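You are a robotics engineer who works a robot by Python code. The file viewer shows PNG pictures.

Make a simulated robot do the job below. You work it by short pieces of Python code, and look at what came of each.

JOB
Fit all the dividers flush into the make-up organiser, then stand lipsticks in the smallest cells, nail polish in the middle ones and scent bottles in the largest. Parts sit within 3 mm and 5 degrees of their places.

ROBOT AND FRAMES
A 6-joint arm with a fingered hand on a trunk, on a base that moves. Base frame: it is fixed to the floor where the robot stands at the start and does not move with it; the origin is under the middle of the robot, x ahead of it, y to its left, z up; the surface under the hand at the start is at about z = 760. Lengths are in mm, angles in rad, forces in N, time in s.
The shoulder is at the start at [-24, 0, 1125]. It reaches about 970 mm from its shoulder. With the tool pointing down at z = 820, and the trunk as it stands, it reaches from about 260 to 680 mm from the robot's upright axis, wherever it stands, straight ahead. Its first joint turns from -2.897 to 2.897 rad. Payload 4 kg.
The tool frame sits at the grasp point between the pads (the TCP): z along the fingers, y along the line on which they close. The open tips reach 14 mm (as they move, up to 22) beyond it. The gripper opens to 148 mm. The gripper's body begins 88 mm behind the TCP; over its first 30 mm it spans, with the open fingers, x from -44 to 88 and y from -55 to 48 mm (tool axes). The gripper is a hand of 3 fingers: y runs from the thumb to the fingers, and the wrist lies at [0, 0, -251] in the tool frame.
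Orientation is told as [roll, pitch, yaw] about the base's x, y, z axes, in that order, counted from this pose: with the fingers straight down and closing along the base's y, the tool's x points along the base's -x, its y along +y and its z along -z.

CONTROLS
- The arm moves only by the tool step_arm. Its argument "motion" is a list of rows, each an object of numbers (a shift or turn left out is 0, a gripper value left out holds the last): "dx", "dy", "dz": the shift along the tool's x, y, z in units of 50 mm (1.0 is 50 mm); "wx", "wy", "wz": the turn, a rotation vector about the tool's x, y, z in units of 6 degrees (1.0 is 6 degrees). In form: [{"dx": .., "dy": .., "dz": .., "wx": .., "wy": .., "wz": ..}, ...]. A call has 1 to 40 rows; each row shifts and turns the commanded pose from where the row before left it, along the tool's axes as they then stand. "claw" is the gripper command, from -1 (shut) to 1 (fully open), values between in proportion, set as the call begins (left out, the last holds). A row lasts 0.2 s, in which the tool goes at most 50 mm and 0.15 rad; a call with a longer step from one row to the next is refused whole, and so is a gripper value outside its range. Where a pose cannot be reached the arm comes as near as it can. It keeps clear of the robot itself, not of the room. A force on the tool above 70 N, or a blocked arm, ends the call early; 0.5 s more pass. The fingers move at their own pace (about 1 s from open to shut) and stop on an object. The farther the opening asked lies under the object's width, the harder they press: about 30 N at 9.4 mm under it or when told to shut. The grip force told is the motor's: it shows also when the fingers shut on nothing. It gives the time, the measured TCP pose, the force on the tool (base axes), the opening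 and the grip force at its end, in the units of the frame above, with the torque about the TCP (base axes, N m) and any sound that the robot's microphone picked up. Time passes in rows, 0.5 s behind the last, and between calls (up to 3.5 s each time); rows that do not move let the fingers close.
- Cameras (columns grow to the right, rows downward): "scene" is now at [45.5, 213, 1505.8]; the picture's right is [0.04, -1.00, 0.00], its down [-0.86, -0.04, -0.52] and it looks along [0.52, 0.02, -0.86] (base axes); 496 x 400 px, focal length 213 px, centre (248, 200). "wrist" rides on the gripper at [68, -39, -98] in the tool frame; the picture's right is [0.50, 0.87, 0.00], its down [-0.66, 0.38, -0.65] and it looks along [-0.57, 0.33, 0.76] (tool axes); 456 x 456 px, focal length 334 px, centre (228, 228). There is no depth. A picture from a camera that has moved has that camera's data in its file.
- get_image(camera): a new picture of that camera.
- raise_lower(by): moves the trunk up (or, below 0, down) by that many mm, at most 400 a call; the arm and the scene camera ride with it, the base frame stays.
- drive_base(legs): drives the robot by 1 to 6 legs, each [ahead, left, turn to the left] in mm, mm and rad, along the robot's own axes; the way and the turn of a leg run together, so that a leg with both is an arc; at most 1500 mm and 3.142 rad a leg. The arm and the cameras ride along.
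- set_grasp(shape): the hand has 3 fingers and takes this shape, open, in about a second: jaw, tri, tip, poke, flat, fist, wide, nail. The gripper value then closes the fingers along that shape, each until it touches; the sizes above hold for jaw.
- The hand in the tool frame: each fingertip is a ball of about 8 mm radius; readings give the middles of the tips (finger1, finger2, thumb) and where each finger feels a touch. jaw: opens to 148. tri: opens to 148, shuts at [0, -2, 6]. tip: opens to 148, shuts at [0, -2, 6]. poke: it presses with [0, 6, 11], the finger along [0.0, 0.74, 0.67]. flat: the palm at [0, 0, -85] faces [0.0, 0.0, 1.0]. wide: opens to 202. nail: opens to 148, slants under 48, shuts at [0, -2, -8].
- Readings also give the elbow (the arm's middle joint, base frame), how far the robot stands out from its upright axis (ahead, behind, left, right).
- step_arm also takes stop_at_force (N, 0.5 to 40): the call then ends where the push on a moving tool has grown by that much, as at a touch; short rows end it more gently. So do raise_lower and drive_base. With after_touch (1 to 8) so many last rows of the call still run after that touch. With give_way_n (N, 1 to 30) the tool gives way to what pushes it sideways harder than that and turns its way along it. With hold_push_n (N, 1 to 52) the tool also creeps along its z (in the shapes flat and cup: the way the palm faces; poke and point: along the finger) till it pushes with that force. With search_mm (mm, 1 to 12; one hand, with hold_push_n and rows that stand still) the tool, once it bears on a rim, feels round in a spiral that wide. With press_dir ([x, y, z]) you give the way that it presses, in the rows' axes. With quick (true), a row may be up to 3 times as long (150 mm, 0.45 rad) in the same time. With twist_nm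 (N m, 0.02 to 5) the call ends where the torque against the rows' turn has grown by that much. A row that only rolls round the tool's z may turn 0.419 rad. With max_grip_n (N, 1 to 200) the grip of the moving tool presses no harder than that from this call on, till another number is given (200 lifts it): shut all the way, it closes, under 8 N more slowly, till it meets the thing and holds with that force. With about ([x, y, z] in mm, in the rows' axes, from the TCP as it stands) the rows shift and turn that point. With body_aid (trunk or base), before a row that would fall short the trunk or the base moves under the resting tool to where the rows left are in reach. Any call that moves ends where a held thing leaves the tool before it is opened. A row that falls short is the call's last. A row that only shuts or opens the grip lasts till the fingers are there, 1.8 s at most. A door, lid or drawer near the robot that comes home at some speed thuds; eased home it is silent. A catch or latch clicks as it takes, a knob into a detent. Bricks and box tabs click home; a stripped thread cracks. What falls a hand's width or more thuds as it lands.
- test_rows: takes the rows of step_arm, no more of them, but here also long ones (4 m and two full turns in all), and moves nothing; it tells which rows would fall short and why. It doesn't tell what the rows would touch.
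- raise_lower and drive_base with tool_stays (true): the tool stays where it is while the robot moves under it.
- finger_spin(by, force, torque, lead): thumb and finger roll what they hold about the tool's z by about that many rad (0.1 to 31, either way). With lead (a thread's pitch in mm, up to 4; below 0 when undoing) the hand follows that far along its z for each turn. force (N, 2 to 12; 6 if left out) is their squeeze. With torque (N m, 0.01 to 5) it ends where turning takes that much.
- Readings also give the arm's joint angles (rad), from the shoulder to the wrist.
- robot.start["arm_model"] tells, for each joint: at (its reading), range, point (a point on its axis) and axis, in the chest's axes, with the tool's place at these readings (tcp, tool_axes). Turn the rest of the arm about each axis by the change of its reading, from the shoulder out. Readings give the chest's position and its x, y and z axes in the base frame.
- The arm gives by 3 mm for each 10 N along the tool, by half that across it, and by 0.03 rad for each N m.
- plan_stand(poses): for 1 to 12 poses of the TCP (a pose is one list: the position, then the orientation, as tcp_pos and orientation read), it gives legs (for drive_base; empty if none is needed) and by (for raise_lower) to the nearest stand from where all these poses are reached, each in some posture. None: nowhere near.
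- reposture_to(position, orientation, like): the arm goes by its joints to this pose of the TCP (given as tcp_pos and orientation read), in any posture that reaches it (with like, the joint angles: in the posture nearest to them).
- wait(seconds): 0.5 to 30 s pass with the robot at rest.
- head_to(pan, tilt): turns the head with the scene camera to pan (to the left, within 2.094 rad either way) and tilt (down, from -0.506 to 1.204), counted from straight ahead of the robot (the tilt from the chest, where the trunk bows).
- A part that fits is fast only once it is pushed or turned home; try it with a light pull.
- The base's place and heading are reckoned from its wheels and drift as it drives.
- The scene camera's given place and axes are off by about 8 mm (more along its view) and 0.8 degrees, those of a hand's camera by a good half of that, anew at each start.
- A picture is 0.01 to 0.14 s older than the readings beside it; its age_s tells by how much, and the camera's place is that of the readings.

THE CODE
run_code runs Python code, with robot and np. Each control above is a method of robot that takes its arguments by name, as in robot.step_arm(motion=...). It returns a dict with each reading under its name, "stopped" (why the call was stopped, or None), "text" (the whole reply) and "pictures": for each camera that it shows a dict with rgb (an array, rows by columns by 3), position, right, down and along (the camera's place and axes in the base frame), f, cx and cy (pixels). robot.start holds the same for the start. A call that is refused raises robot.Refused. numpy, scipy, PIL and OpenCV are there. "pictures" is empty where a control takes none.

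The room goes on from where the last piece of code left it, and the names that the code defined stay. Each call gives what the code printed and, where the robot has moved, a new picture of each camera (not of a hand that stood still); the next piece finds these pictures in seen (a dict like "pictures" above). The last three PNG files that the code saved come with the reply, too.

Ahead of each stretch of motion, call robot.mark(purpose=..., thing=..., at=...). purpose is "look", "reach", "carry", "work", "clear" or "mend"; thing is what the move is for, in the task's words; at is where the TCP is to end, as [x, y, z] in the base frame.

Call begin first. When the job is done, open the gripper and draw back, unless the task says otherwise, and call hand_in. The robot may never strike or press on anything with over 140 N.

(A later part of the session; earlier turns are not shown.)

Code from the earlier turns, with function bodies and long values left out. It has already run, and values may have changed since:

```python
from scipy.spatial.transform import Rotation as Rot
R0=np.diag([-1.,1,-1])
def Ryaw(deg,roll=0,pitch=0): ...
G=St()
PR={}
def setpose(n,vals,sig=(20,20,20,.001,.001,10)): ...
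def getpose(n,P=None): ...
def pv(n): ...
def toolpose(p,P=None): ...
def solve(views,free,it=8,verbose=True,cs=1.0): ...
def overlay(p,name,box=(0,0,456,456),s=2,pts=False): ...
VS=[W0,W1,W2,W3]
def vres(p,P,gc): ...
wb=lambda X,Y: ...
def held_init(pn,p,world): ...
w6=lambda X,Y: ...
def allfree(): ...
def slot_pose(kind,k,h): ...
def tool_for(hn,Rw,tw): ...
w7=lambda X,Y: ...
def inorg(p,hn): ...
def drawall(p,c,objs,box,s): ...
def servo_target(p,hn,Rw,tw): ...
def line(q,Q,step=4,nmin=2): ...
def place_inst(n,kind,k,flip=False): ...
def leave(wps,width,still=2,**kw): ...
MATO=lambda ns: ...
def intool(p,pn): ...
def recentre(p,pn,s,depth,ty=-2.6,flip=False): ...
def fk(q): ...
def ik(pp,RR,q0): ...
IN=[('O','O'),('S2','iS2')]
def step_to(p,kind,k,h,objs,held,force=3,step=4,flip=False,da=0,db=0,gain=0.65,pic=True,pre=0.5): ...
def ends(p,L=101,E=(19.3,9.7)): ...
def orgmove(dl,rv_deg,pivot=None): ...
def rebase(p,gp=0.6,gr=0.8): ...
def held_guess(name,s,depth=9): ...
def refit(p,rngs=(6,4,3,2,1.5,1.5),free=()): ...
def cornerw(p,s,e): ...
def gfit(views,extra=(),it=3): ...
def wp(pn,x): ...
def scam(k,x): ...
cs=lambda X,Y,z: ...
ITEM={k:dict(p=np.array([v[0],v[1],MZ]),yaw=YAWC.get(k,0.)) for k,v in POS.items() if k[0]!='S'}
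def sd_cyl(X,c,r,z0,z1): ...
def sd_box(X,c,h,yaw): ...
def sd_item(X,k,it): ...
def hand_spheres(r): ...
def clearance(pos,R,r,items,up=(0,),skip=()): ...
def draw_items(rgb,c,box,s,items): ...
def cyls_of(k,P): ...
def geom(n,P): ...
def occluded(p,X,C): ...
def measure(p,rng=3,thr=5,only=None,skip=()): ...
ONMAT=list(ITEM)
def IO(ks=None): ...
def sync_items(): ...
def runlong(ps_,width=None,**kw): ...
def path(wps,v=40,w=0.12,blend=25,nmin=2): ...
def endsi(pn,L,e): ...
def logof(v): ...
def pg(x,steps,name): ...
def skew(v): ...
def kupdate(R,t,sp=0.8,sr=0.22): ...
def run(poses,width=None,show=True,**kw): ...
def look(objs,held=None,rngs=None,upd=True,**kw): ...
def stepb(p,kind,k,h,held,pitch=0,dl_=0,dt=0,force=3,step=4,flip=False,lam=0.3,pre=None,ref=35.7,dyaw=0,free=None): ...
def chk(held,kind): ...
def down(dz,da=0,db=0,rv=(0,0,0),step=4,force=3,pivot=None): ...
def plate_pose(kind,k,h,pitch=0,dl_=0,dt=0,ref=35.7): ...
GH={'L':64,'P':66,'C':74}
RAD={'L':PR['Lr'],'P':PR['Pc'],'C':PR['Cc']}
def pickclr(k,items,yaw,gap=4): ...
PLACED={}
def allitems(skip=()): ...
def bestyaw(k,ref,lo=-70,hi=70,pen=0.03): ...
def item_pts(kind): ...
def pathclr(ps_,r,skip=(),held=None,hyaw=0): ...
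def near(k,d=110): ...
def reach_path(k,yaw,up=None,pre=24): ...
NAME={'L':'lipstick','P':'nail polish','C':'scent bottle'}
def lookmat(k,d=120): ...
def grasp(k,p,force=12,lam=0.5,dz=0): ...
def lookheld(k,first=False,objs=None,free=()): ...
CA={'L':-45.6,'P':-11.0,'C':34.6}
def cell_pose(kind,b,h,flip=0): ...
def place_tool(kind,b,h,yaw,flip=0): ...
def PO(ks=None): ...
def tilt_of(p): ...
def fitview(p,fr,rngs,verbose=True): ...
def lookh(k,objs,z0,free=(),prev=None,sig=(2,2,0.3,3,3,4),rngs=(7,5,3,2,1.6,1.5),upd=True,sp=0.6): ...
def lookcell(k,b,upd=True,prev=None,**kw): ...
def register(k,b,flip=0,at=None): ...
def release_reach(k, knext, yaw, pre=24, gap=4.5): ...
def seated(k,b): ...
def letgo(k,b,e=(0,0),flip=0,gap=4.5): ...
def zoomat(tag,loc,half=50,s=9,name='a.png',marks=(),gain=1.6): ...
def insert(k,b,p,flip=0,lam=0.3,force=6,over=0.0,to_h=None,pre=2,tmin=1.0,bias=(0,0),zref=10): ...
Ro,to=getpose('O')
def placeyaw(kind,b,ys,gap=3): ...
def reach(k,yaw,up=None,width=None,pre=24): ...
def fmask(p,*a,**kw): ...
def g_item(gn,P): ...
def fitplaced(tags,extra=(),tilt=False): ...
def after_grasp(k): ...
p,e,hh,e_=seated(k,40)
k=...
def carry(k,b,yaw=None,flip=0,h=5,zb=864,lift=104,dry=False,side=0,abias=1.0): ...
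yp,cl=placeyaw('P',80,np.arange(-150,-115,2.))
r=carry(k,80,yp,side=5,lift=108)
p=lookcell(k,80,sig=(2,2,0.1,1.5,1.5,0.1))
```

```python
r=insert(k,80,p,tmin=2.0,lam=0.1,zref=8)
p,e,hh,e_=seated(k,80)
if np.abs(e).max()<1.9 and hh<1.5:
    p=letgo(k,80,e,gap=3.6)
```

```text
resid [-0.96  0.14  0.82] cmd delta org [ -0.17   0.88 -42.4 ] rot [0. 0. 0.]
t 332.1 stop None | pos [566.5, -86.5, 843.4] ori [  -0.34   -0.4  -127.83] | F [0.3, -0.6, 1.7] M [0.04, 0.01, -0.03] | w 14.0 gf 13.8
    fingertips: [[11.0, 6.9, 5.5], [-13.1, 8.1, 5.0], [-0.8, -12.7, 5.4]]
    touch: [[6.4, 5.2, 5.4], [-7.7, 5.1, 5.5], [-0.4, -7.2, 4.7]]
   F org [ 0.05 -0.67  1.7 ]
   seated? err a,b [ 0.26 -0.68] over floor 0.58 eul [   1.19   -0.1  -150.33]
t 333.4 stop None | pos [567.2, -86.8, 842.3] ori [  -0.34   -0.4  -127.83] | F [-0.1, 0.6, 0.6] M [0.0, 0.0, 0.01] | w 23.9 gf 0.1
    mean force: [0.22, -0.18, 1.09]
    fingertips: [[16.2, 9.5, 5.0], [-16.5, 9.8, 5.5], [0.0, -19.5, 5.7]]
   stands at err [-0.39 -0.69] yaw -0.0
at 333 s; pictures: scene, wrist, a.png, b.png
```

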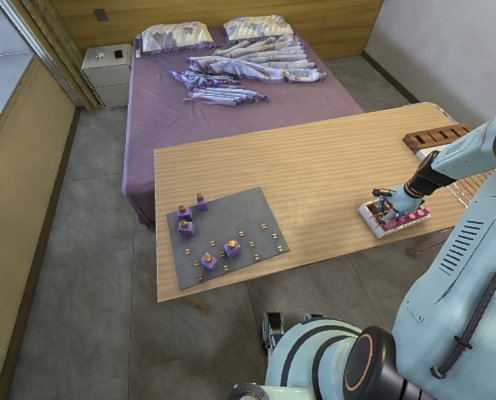

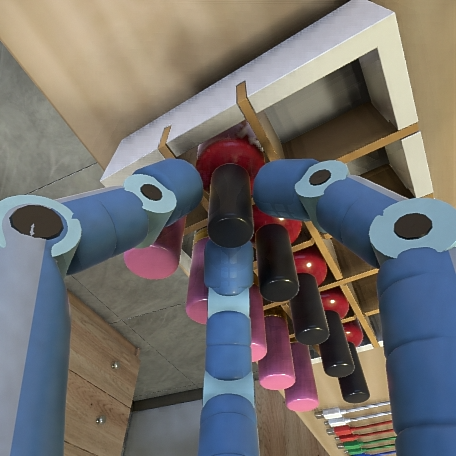

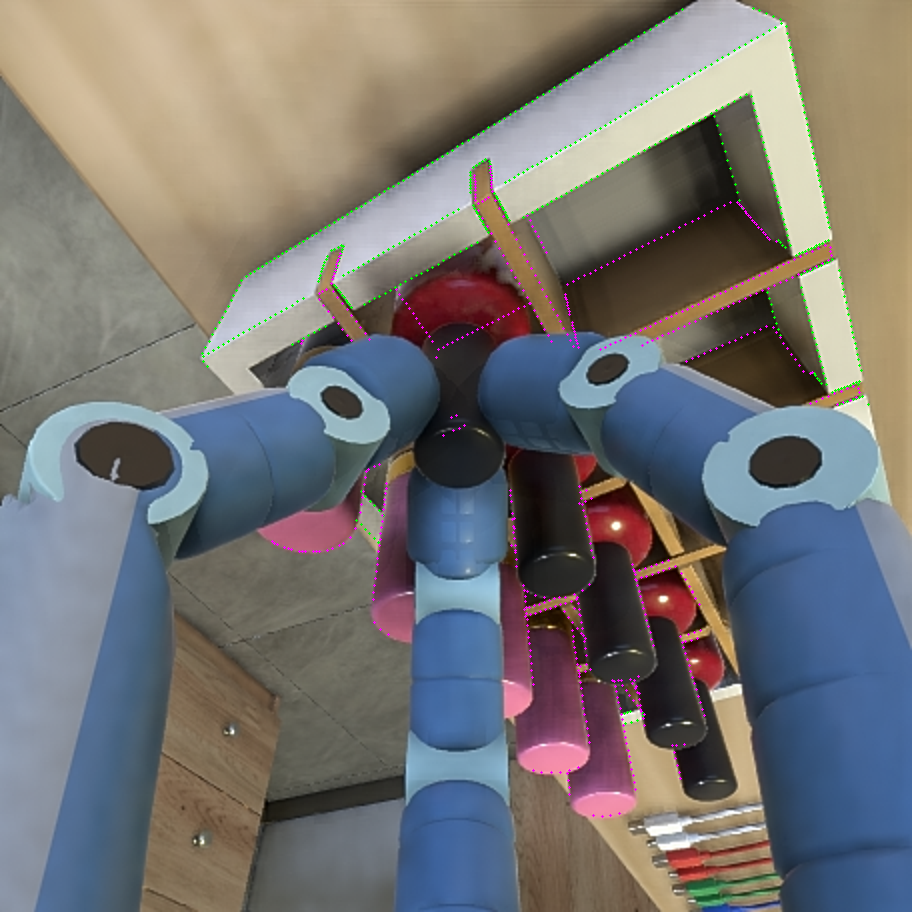

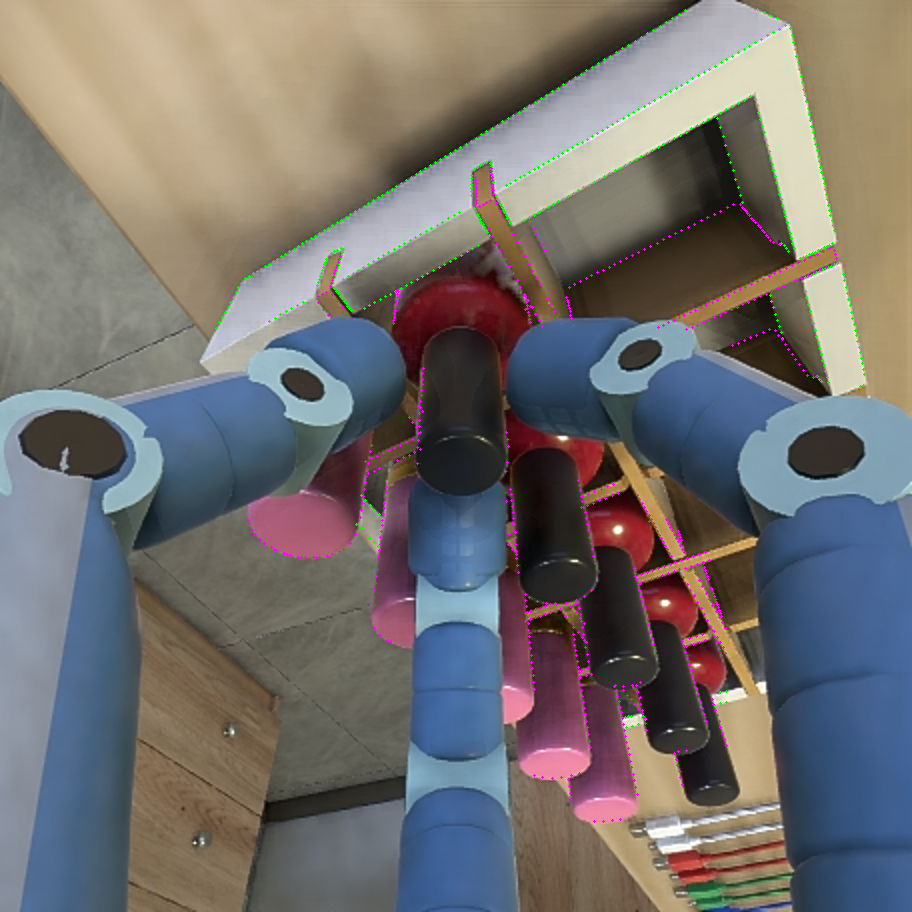

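```python
V={v['tag']:v for v in VS}
tags=['W91','W96','W104','W110','W116','W121','W122','W126','W127','W131','W132','W136','W137']
vs=[]
for t in tags:
    v=dict(V[t]); v['meas']={}; v['objs']=list(V[t]['objs']); vs.append(v)
init={'C1':(610.5,590.8,16.2),'C2':(555.4,645.7,104.1),'C3':(495.8,626.7,92.3),'C4':(379.7,525.3,58.0),'C5':(430.4,453.0,126.2)}
for j,(x,y,a_) in init.items(): setpose('m'+j,[x,y,769.2,0,0,a_],(3,3,0.001,0.001,0.001,6))
fr=['Ch','Cc','Ca','Cb','Cz']+['m'+j for j in ONMAT]+['v'+v['tag'] for v in vs]
for rng in (3,2,1.6,1.5):
    for v in vs: measure(v,rng)
    sd=solve(vs,fr,verbose=rng==1.5,cs=1)
print({n:(round(PR[n],2),round(float(sd[n]),2)) for n in fr[:5]})
sync_items()
for j in ONMAT: print(j,np.round(pv('m'+j)[[0,1,5]],2),round(float(sd['m'+j+'.rz']),2))
for gn,pn in IN[1:]: print(gn,pv(pn))
print('inner',PR['iA'],PR['iB'],'T',PR['T'])
GH['C']=75
its=dict(PLACED); its['C0']=dict(p=to+Ro@np.array([CA['C'],-80,-PR['oF']]),yaw=22.58)
pos=to+Ro@np.array([CA['C'],-40,-PR['oF']+GH['C']+6])
print([(int(y),round(clearance(pos,Ryaw(y),RAD['C']+11.5,its,up=(0,10,25))[0],1)) for y in np.arange(-170,-120,4)])
for j in ONMAT:
    yp=-147+ITEM[j]['yaw']-22.58; print(j,round(yp),pickclr(j,allitems(),yp))
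```

```text
fit [('W91', 134, 0.15), ('W96', 268, 0.13), ('W104', 385, 0.19), ('W110', 394, 0.19), ('W116', 156, 0.2), ('W121', 296, 0.14), ('W122', 287, 0.13), ('W126', 513, 0.21), ('W127', 472, 0.14), ('W131', 284, 0.16), ('W132', 344, 0.14), ('W136', 249, 0.13), ('W137', 249, 0.11)]
{'Ch': (82.94, 0.07), 'Cc': (10.42, 0.02), 'Ca': (22.38, 0.02), 'Cb': (16.87, 0.02), 'Cz': (54.36, 0.06)}
C1 [609.79 590.9   16.58] 0.11
C2 [555.   645.52 103.99] 0.09
C3 [495.69 626.5   92.23] 0.08
C4 [379.87 525.3   58.28] 0.09
C5 [430.67 453.15 126.24] 0.15
S2 [ -0.23  59.9    0.33  -0.25   0.02 180.14]
A [-30.88  -0.15  -0.07   0.01  -0.1   90.13]
S3 [ -0.02 -59.8    0.35   0.73  -0.04 180.12]
S4 [ -0.81  20.     0.37   0.05   0.05 180.01]
B [  8.56  -0.5   -0.49   0.98   0.14 -89.86]
S1 [ -0.22 -19.87   0.06  -0.23   0.08 180.15]
inner 117.29849679636727 196.15616083774935 T 3.8262157768918965
[(-170, 3.1), (-166, 4.3), (-162, 5.6), (-158, 7.1), (-154, 8.7), (-150, 10.4), (-146, 9.8), (-142, 7.9), (-138, 5.9), (-134, 4.0), (-130, 2.0), (-126, 0.1), (-122, -1.8)]
C1 -153 (26.032719647712845, 'C2')
C2 -66 (10.218601418599558, 'C3')
C3 -77 (30.958625892282498, 'C2')
C4 -111 (38.82143637223007, 'C5')
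C5 -43 (35.66184954786996, 'C4')
at 333 s; pictures: none, as the robot has not moved
```

```python
YC=-148.0; RAD['C']=PR['Cc']
def cyaw(j): return YC+ITEM[j]['yaw']-PR['O.rz']
def lookmat(k,d=130):
    ks=near(k,d); p=look(IO(ks),None,free=['m'+k],rngs=(8,5,3,2,1.6,1.5),sp=1.0); overlay(p,'a.png')
    print('  ',k,np.round(pv('m'+k)[[0,1,2,5]],1),'moved',np.round(pv('m'+k)[:2]-ITEM[k]['p'][:2],1))
    print('target in tool',intool(p,'m'+k)); return p
for j in ONMAT: setpose('m'+j,pv('m'+j),(1.5,1.5,0.001,0.001,0.001,2))
k='C1'
r=reach(k,cyaw(k),up=34,width=29)
p=lookmat(k)
```

```text
C1 yaw -154.00497341429076 rows 20 clear ((3.6, 'P1', 0), (99, None, None))
t 337.9 stop None | pos [610.0, 591.3, 872.4] ori [   0.11   -0.29 -154.13] | F [0.8, 0.5, 0.4] M [-0.03, 0.04, 0.03] | w 30.0 gf 0.0
    fingertips: [[19.4, 11.9, 5.4], [-18.9, 11.6, 6.1], [0.5, -22.3, 5.7]]
fit [('W141', 357, 0.13)]
W141 view corr [ 0.23 -0.19  0.37  0.05 -0.11  0.01]
   err [ 0.31 -0.35 -1.78] [-0.14  0.01 -0.12]
   C1 [609.7 590.9 769.2  16.7] moved [-0.1 -0. ]
target in tool (array([ -0.1 ,  -0.69, 103.22]), np.float64(9.14285553782833))
at 338 s; pictures: scene, wrist, a.png
```

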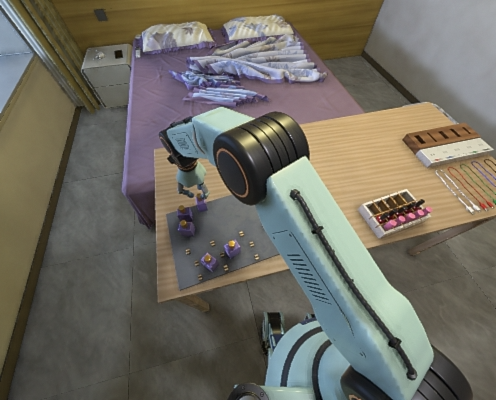

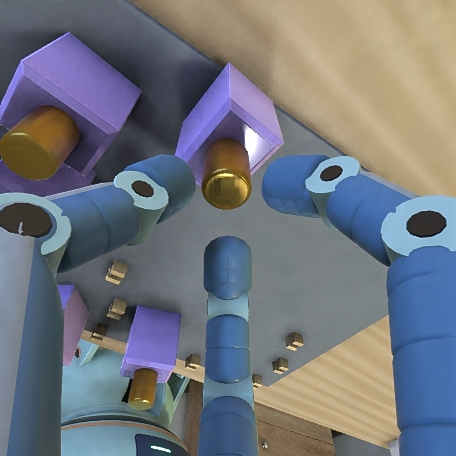

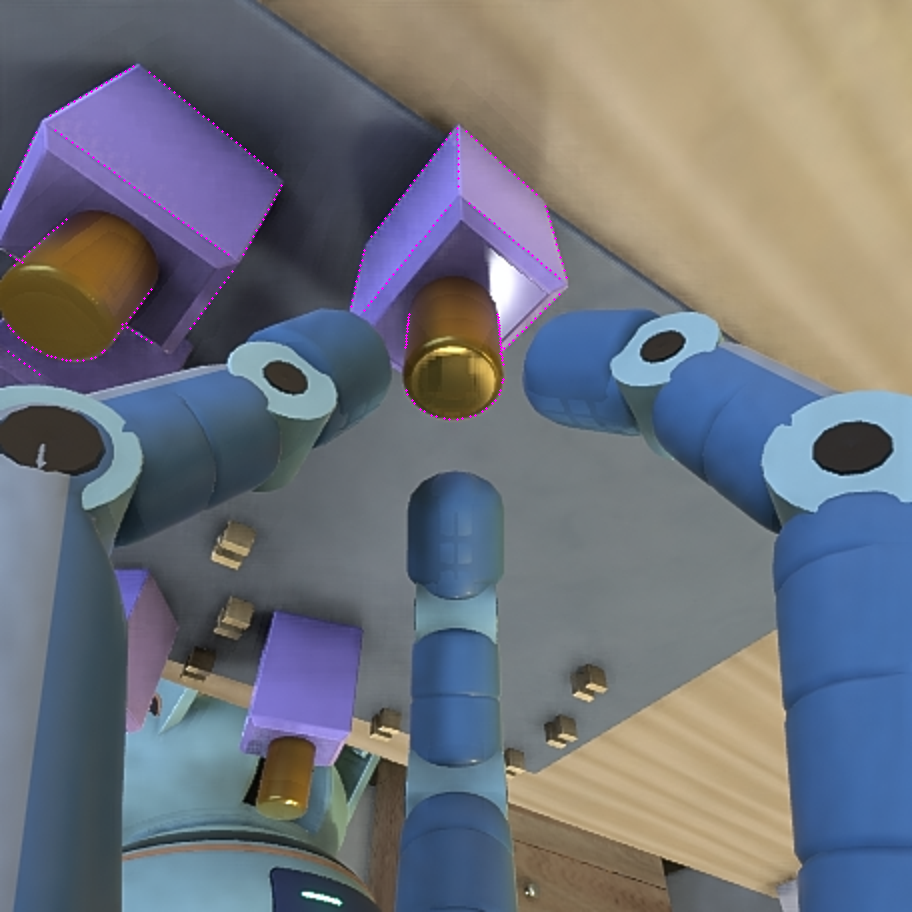

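```python
r=grasp(k,p,lam=0.2,force=20,dz=-1)
p=after_grasp(k)
```

```text
clear ((25.5, 'C2', 2), (99, None, None))
t 338.9 stop None | pos [610.3, 591.0, 850.7] ori [   0.11   -0.29 -154.13] | F [-0.1, -0.4, 0.1] M [0.01, -0.01, 0.07] | w 30.0 gf 0.0
    fingertips: [[19.4, 11.9, 5.4], [-18.9, 11.6, 6.1], [0.5, -22.3, 5.7]]
t 340.2 stop None | pos [609.9, 591.0, 850.4] ori [   0.11   -0.29 -154.13] | F [0.5, -0.1, -0.2] M [-0.01, -0.02, -0.02] | w 17.6 gf 13.9
    mean force: [-0.07, 0.24, 0.18]
    fingertips: [[12.6, 8.9, 5.3], [-13.7, 9.4, 5.2], [0.5, -14.8, 5.1]]
    touch: [[9.1, 4.6, 4.7], [-8.9, 6.3, 5.1], [-0.6, -10.0, 5.0]]
   tips radii [15.43 16.61 14.81] mean [-0.2   1.17  5.2 ]
fit [('W142', 281, 0.12)]
W142 corr [ 0.2   0.55 -0.41  0.01 -0.19 -0.01] err [0.63 0.2  0.26] [-0.24 -0.01 -0.06]
  held [ -0.39   0.6  -80.18   0.06  -0.66 170.69] sd [0.08, 0.07, 0.18, 0.09, 0.1, 0.15]
   z0 reading -80.6 view -80.41 chain -80.14 -> -80.45
   held [ -0.35   0.64 -80.43   0.12  -0.73 170.69] base now [610.9 590.4 769.2] was [609.7 590.9 769.2] tilt [-0.68 -0.09]
at 340 s; pictures: scene, wrist, a.png, c.png
```

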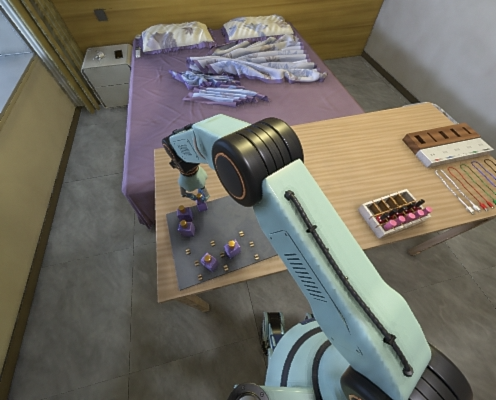

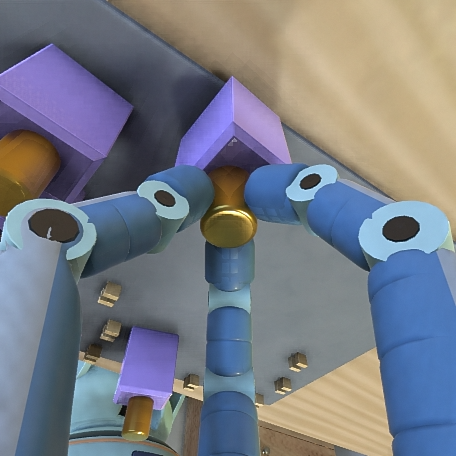

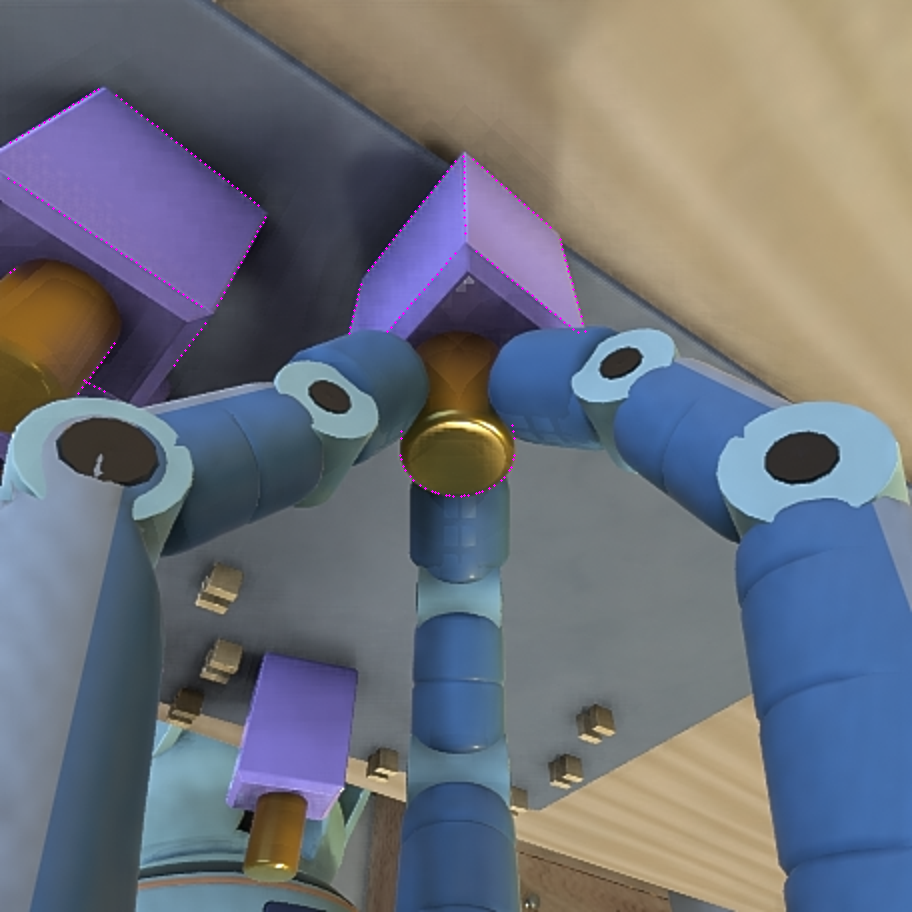

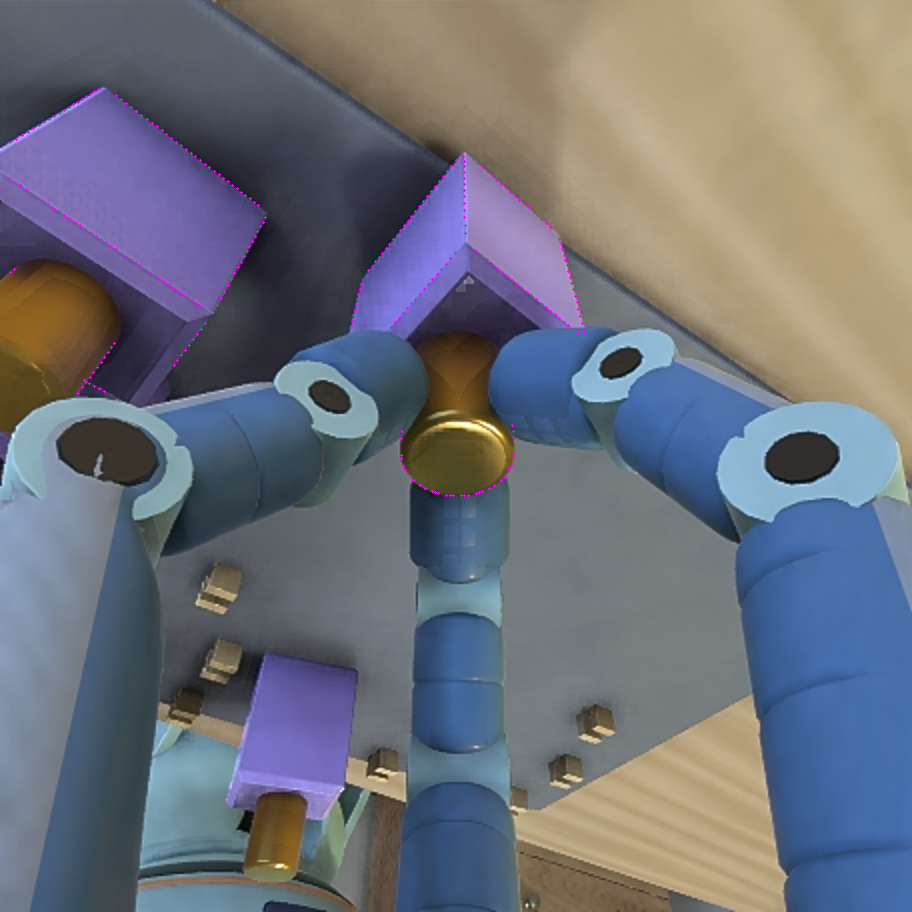

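```python
CA['C']=34.55
r=carry(k,-79.9,None,side=5,lift=100,abias=0.7)
p=lookcell(k,-79.9,sig=(2,2,0.3,1.5,1.5,3))
```

```text
rows 26 clear hand/item ((34.1, 'C2', 0), (8.0, 'P5', 25))
t 345.9 stop None | pos [671.9, -218.1, 890.1] ori [  -0.23   -1.03 -148.34] | F [0.0, 0.2, -0.9] M [0.01, 0.0, 0.0] | w 16.8 gf 20.5
    fingertips: [[12.6, 8.9, 5.3], [-13.3, 9.1, 4.5], [0.1, -13.4, 4.7]]
    touch: [[9.6, 5.8, 4.9], [-10.0, 6.6, 5.3], [-0.6, -9.6, 5.0]]
fit [('W143', 1117, 0.2)]
W143 corr [ 0.39  0.49 -0.16  0.01  0.14  0.11] err [ 0.51 -1.05 -0.29] [ 0.06  0.46 -0.09]
  held [ -1.51   1.28 -80.09  -0.26  -1.03 171.28] sd [0.08, 0.07, 0.19, 0.1, 0.1, 0.16]
   base error a,b [ 1.45 -1.29] h 5.03 tilt [0.1  0.15] yaw 0.5
at 346 s; pictures: scene, wrist, a.png
```

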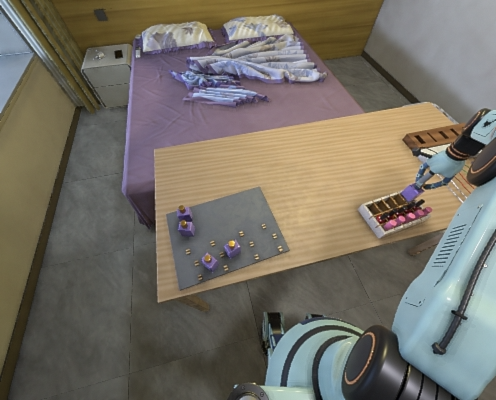

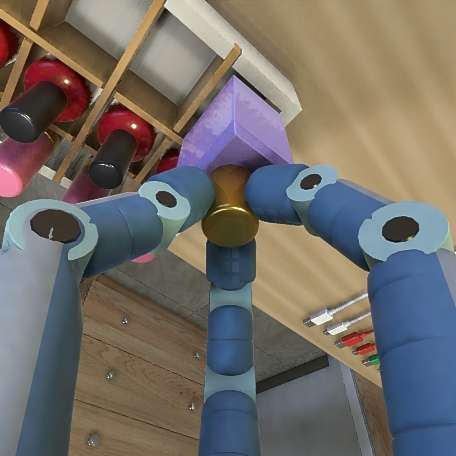

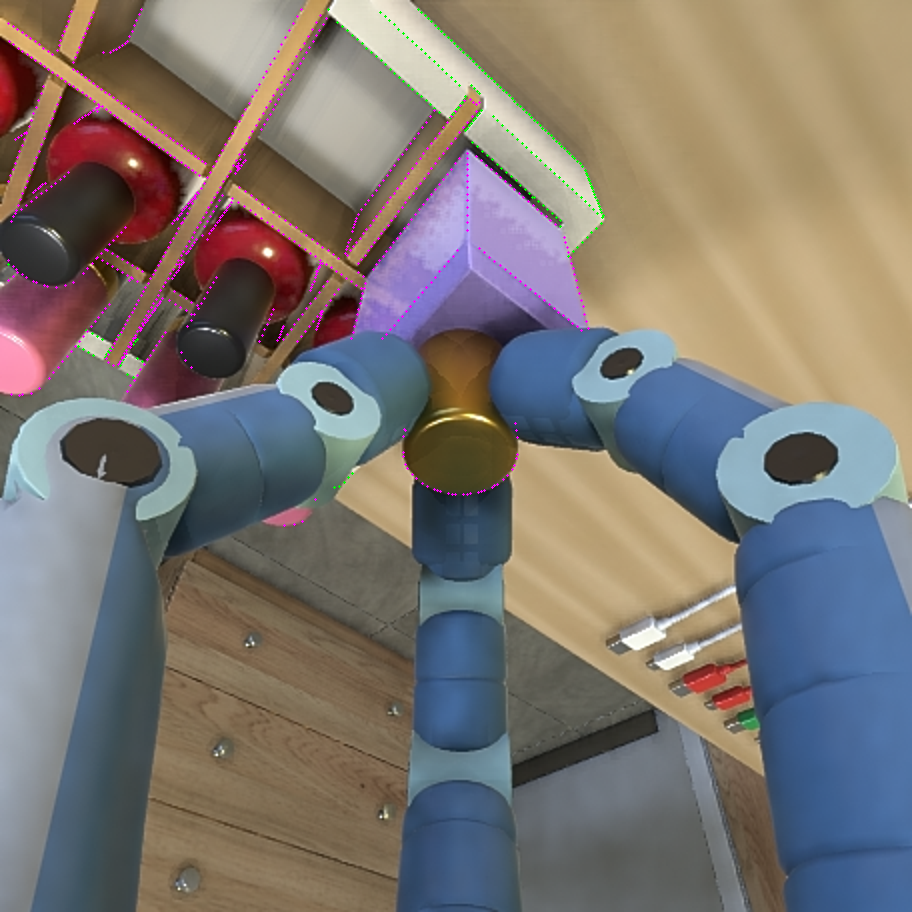

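```python
def aim(k,b,p,h,lam=0.1,tmin=1.2,force=6):
    kind=k[0]; q,Q=place_tool(kind,b,h,None,0); R,t=toolpose(p); Ro=getpose('O')[0]
    dr=Rot.from_matrix(Q@R.T).as_rotvec()
    if np.linalg.norm(dr[:2])<np.deg2rad(tmin): dr[:2]=0
    if abs(dr[2])<np.deg2rad(0.35): dr[2]=0
    Rd=Rot.from_rotvec(dr).as_matrix(); Rh,th=getpose(G.h); tw=cell_pose(kind,b,h)[1]
    q=tw-Rd@R@R0@th; q=q-lam*(t-G.p); Q=Rd@G.R
    print('resid',np.round(Ro.T@(t-G.p),2),'cmd delta org',np.round(Ro.T@(q-G.p),2),'rot',np.round(Ro.T@np.rad2deg(dr),2))
    r=run([(np.r_[q[:2],(q[2]+G.p[2])/2],Q),(q,Q)],stop_at_force=force); print('   F org',Ro.T@np.array(r['contact_force']))
    return lookcell(k,b,sig=(2,2,0.2,1.5,1.5,3))
p=aim(k,-79.9,p,1.8)
```

```text
resid [ 0.01 -0.47 -0.07] cmd delta org [-1.44  0.87 -3.3 ] rot [ 0.   0.  -0.5]
t 346.8 stop None | pos [670.3, -217.8, 885.5] ori [  -0.23   -1.03 -148.34] | F [0.8, 0.4, -0.7] M [0.0, 0.0, 0.04] | w 17.1 gf 19.9
    fingertips: [[12.6, 8.9, 5.3], [-13.3, 9.1, 4.5], [0.1, -13.4, 4.7]]
    touch: [[9.3, 5.0, 5.1], [-9.3, 5.8, 4.8], [0.3, -10.7, 4.2]]
   F org [ 0.89  0.06 -0.7 ]
fit [('W144', 1134, 0.2)]
W144 corr [ 0.87  0.13  0.37 -0.    0.12  0.05] err [ 0.43 -0.72 -0.32] [0.08 0.43 0.4 ]
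  held [ -1.09   1.49 -80.2   -0.43  -0.72 171.83] sd [0.08, 0.07, 0.15, 0.09, 0.1, 0.15]
   base error a,b [-0.27 -1.02] h 1.39 tilt [0.41 0.28] yaw 1.03
at 347 s; pictures: scene, wrist, a.png
```

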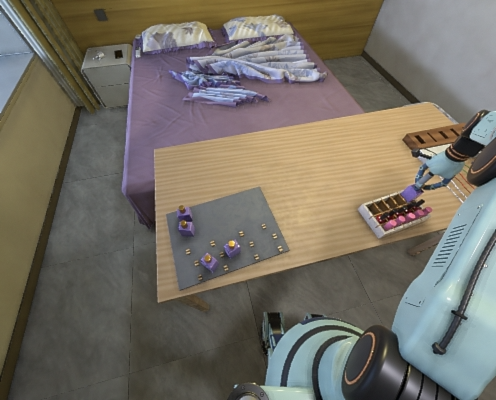

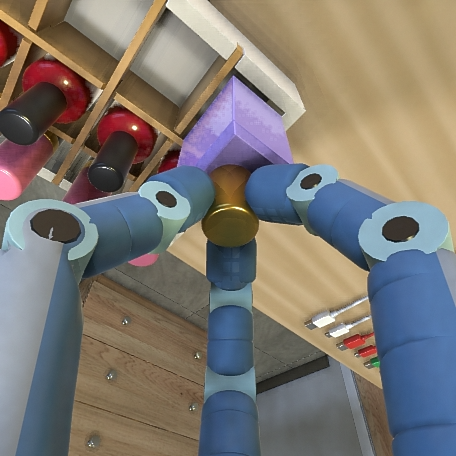

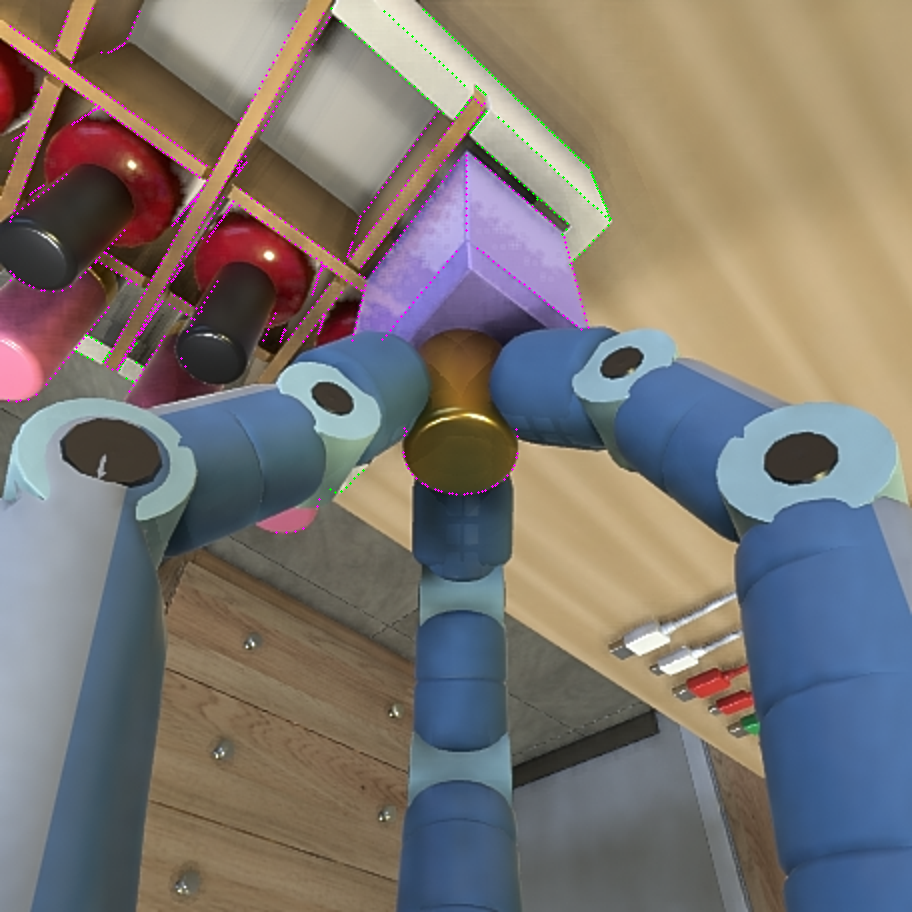

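```python
def sink(k,b,p,lam=0.5,force=7,over=0.0,tmin=1.5,extra=(0,0),dyaw=0):
    kind=k[0]; hh=-PR['oF']-over; q,Q=place_tool(kind,b,hh,None,0); R,t=toolpose(p); Ro=getpose('O')[0]
    dr=Rot.from_matrix(Q@R.T).as_rotvec()
    if np.linalg.norm(dr[:2])<np.deg2rad(tmin): dr[:2]=0
    if abs(dr[2])<np.deg2rad(0.35): dr[2]=0
    dr[2]+=np.deg2rad(dyaw)
    Rd=Rot.from_rotvec(dr).as_matrix(); Rh,th=getpose(G.h); tw=cell_pose(kind,b,hh)[1]+Ro@np.r_[extra,0]
    q=tw-Rd@R@R0@th; q=q-lam*(t-G.p); Q=Rd@G.R; h0=inorg(p,G.h)[0][2]
    print('resid',np.round(Ro.T@(t-G.p),2),'cmd delta org',np.round(Ro.T@(q-G.p),2),'rot',np.round(Ro.T@np.rad2deg(dr),2))
    a=np.r_[q[:2],G.p[2]-max(h0-1.3,0)]; a2=np.r_[q[:2],G.p[2]-h0-1.0]; n=max(int(np.ceil((a2[2]-q[2])/5)),1)
    ps_=[(a,Q),(a2,Q)]+[(a2+(q-a2)*j/n,Q) for j in range(1,n+1)]
    r=run(ps_,stop_at_force=force); print('   F org',Ro.T@np.array(r['contact_force']))
    return r
r=sink(k,-79.9,p,lam=0.7)
p,e,hh,e_=seated(k,-79.9)
```

```text
resid [ 0.02 -0.52 -0.18] cmd delta org [  0.29   0.86 -37.32] rot [ 0.    0.   -1.03]
t 349.1 stop None | pos [670.0, -215.9, 851.2] ori [  -0.17   -0.97 -149.6 ] | F [-0.2, -0.7, 0.7] M [-0.05, -0.01, 0.02] | w 16.4 gf 19.8
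    fingertips: [[12.6, 8.9, 5.3], [-13.3, 9.1, 4.5], [0.1, -13.4, 4.7]]
    touch: [[8.8, 6.2, 5.2], [-9.1, 6.7, 4.3], [-0.4, -8.9, 4.8]]
   F org [-0.45 -0.57  0.7 ]
   seated? err a,b [0.51 1.41] over floor 0.76 eul [-0.42  0.29 -0.31]
at 349 s; pictures: scene, wrist, a.png
```

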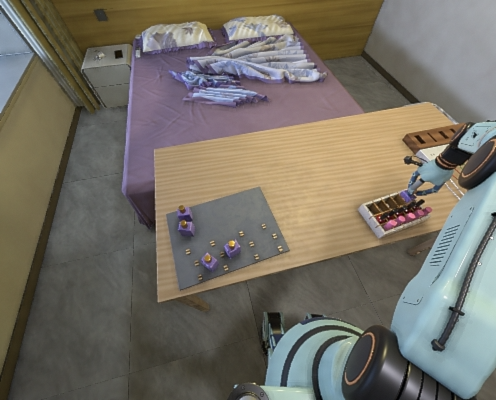

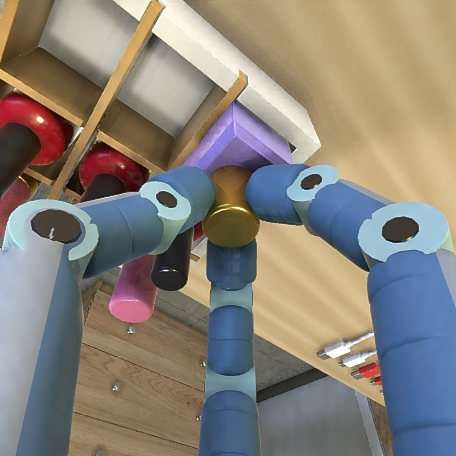

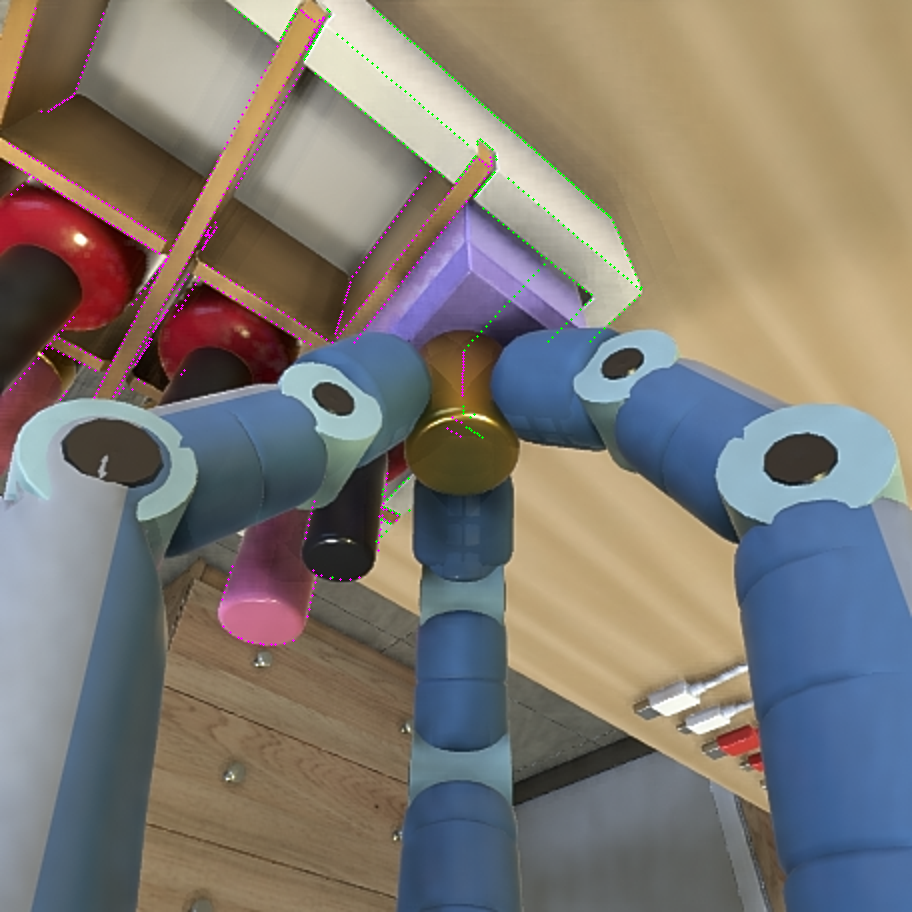

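```python
p=letgo(k,-79.9,(0.4,0.8),gap=4.0)
k='C3'
r=reach(k,cyaw(k),up=34)
p=lookmat(k)
```

```text
t 350.2 stop None | pos [670.4, -214.0, 849.3] ori [  -0.23   -0.97 -149.6 ] | F [0.9, -0.5, 1.3] M [-0.02, -0.01, 0.0] | w 30.6 gf 0.0
    mean force: [-0.15, -0.97, 0.96]
    fingertips: [[18.8, 11.6, 6.2], [-19.4, 11.6, 6.0], [0.3, -22.6, 5.5]]
   stands at err [-0.12  0.97] yaw -0.26
C3 yaw -78.35273393405761 rows 24 clear ((3.4, 'C1', 0), (99, None, None))
t 355.4 stop None | pos [496.7, 627.9, 875.2] ori [ -0.06   0.17 -78.38] | F [0.0, -1.0, 0.5] M [-0.04, -0.01, 0.0] | w 30.1 gf 0.0
    fingertips: [[18.8, 11.6, 6.2], [-19.4, 10.9, 6.3], [0.3, -22.6, 5.5]]
fit [('W147', 245, 0.12)]
W147 view corr [-0.24  0.95  0.29  0.01  0.05 -0.01]
   err [0.31 1.33 1.11] [ 0.18  0.14 -0.06]
   C3 [495.6 626.5 769.2  92.2] moved [-0.1 -0. ]
target in tool (array([ -1.6 ,  -0.53, 106.11]), np.float64(9.408606194127236))
at 355 s; pictures: scene, wrist, b.png, a.png
```

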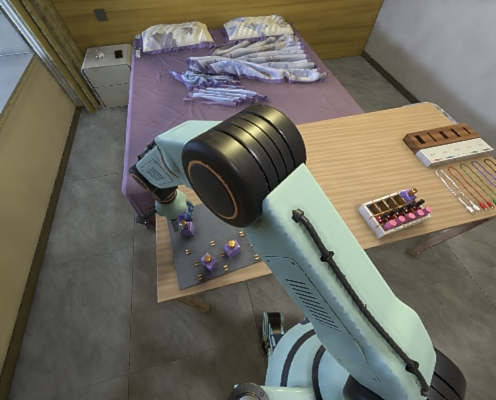

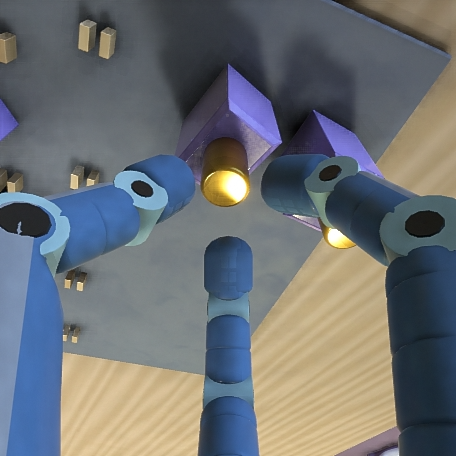

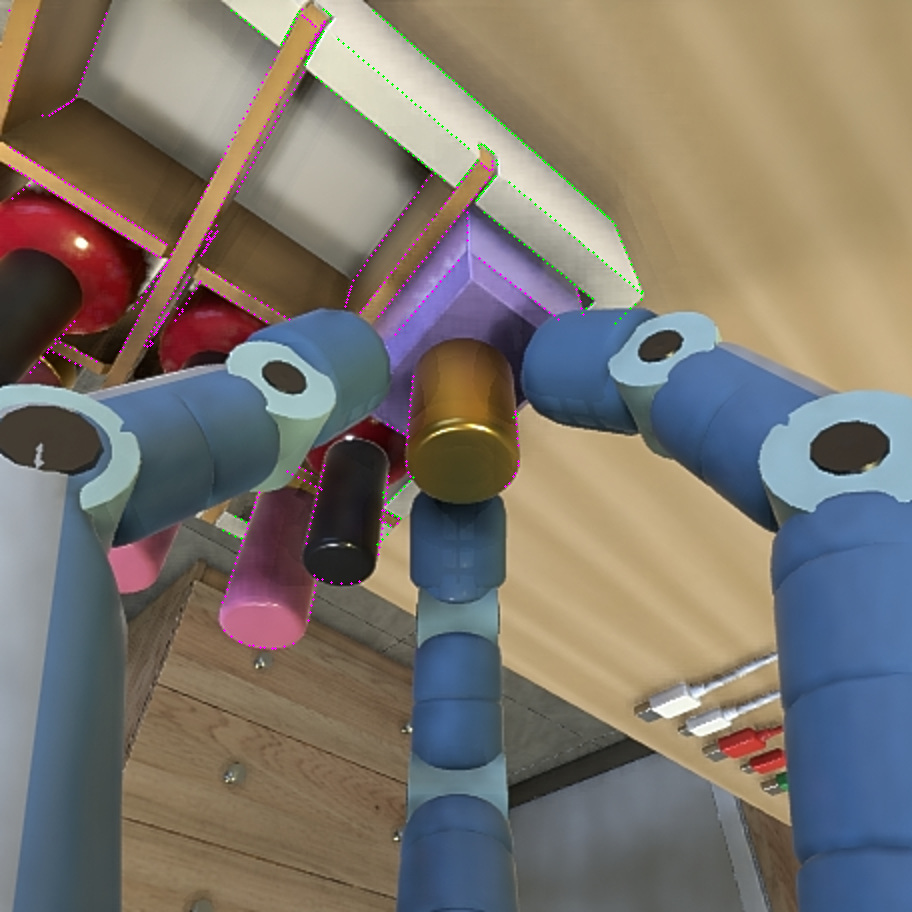

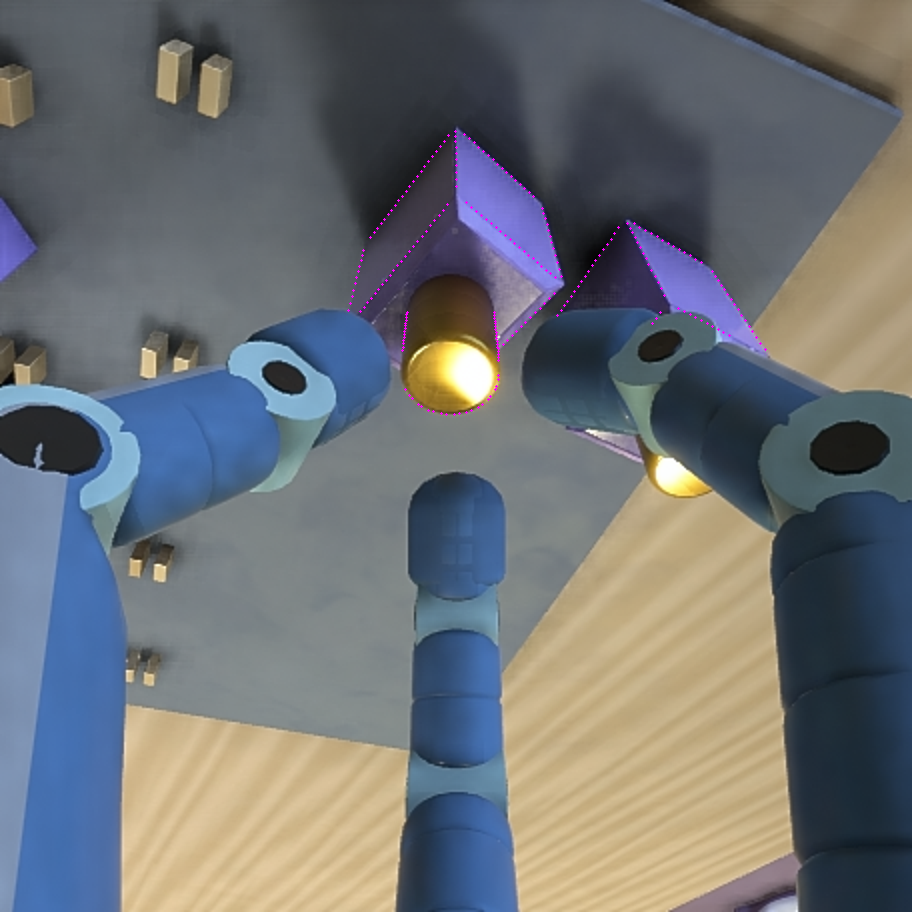

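```python
r=grasp(k,p,lam=0.2,force=20,dz=-1)
p=after_grasp(k)
assert 13<r['width']<23 and np.abs(pv(G.h)[3:5]).max()<3
def carry(k,b,yaw=None,flip=0,h=5,zb=864,lift=104,dry=False,side=0,abias=1.0,bbias=0,ybias=0):
    kind=k[0]; q,Q=place_tool(kind,b,h,yaw,flip+ybias); L=-G.z0; Ro=getpose('O')[0]; q=q+Ro[:,0]*abias+Ro[:,1]*bbias
    d=(q-G.p)[:2]; d/=np.linalg.norm(d)
    z1=769.2+L+lift; z2=zb+L; rv=Rot.from_matrix(G.R.T@Q).as_rotvec()
    wps=[(np.r_[G.p[:2],z1],G.R),(np.r_[G.p[:2]+d*200,z1+3],G.R@Rot.from_rotvec(0.25*rv).as_matrix()),(np.r_[q[:2]-d*12+Ro[:2,0]*side,z2],Q),(q+[0,0,26],Q),(q,Q)]
    ps_=path(wps,v=42,w=0.12,blend=18); hy=PR[G.h+'.rz']
    c=pathclr(ps_,RAD[kind]+7,skip=(k,),held=kind,hyaw=hy); print('rows',len(ps_),'clear hand/item',c)
    if dry: return ps_
    assert c[0][0]>1.0 and c[1][0]>2.5
    fin=place_tool(kind,b,-PR['oF'],yaw,flip)[0]
    robot.mark(purpose='carry',thing=NAME[kind],at=[float(x) for x in fin])
    return runlong(ps_)
r=carry(k,-39.9,None,side=5,lift=100,abias=0.5,bbias=0.6,ybias=-0.3)
for gn,pn in IN[1:]: setpose(pn,pv(pn),(0.4,0.4,0.3,0.6,0.2,0.3))
p=lookcell(k,-39.9,sig=(2,2,0.3,1.5,1.5,3),free=['iS3','iS1','iB'])
for pn in('iS3','iS1','iB'): print(pn,pv(pn))
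```

```text
clear ((30.0, 'C2', 2), (99, None, None))
t 356.4 stop None | pos [493.5, 626.6, 849.9] ori [ -0.11   0.29 -78.38] | F [-1.7, 0.7, -0.4] M [0.01, -0.02, -0.02] | w 30.1 gf 0.1
    fingertips: [[18.8, 11.6, 6.2], [-19.4, 10.9, 6.3], [0.3, -22.6, 5.5]]
t 358.1 stop None | pos [493.5, 626.6, 849.9] ori [ -0.11   0.29 -78.38] | F [-0.5, -0.2, 1.1] M [0.03, -0.01, -0.02] | w 16.9 gf 16.9
    mean force: [0.07, 0.0, 0.2]
    fingertips: [[14.3, 8.0, 5.5], [-14.0, 8.1, 4.7], [0.3, -14.1, 5.2]]
    touch: [[9.0, 5.5, 5.7], [-8.8, 6.0, 4.9], [1.0, -8.8, 4.9]]
   tips radii [16.39 16.17 14.1 ] mean [0.2  0.67 5.13]
fit [('W148', 223, 0.12)]
W148 corr [-0.37 -0.18  0.07  0.01  0.03 -0.03] err [-2.36 -0.11  0.92] [ 0.29  0.19 -0.03]
  held [  0.05   1.37 -79.86   0.33   0.05 170.89] sd [0.09, 0.1, 0.2, 0.11, 0.11, 0.17]
   z0 reading -80.1 view -80.85 chain -79.93 -> -80.52
   held [  0.16   1.46 -80.49   0.47  -0.16 170.9 ] base now [494.4 626.8 769.5] was [495.6 626.5 769.2] tilt [ 0.67 -0.44]
rows 26 clear hand/item ((31.3, 'C1', 25), (6.5, 'P4', 25))
t 363.8 stop None | pos [655.6, -180.2, 888.4] ori [   0.52   -0.52 -148.45] | F [-0.3, 0.3, -1.9] M [-0.03, -0.02, 0.0] | w 17.0 gf 20.0
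    fingertips: [[14.3, 8.0, 5.5], [-14.0, 8.1, 4.7], [-0.5, -12.2, 4.3]]
    touch: [[9.6, 7.7, 5.6], [-9.2, 7.0, 5.1], [-0.1, -7.3, 5.1]]
fit [('W149', 1240, 0.15)]
W149 corr [0.72 0.47 0.6  0.14 0.12 0.05] err [ 1.17 -1.55 -1.79] [-0.04  0.3   0.22]
  held [  0.15   0.98 -79.57   1.64   0.39 170.63] sd [0.09, 0.07, 0.2, 0.11, 0.1, 0.15]
   base error a,b [ 0.52 -0.7 ] h 4.13 tilt [ 0.84 -1.24] yaw -0.35
iS3 [  0.24 -59.75   0.31   0.78  -0.05 180.18]
iS1 [ -0.09 -19.97   0.06  -0.17   0.08 180.15]
iB [  8.34  -0.57  -0.42   0.57   0.1  -89.97]
at 364 s; pictures: scene, wrist, c.png, a.png
```

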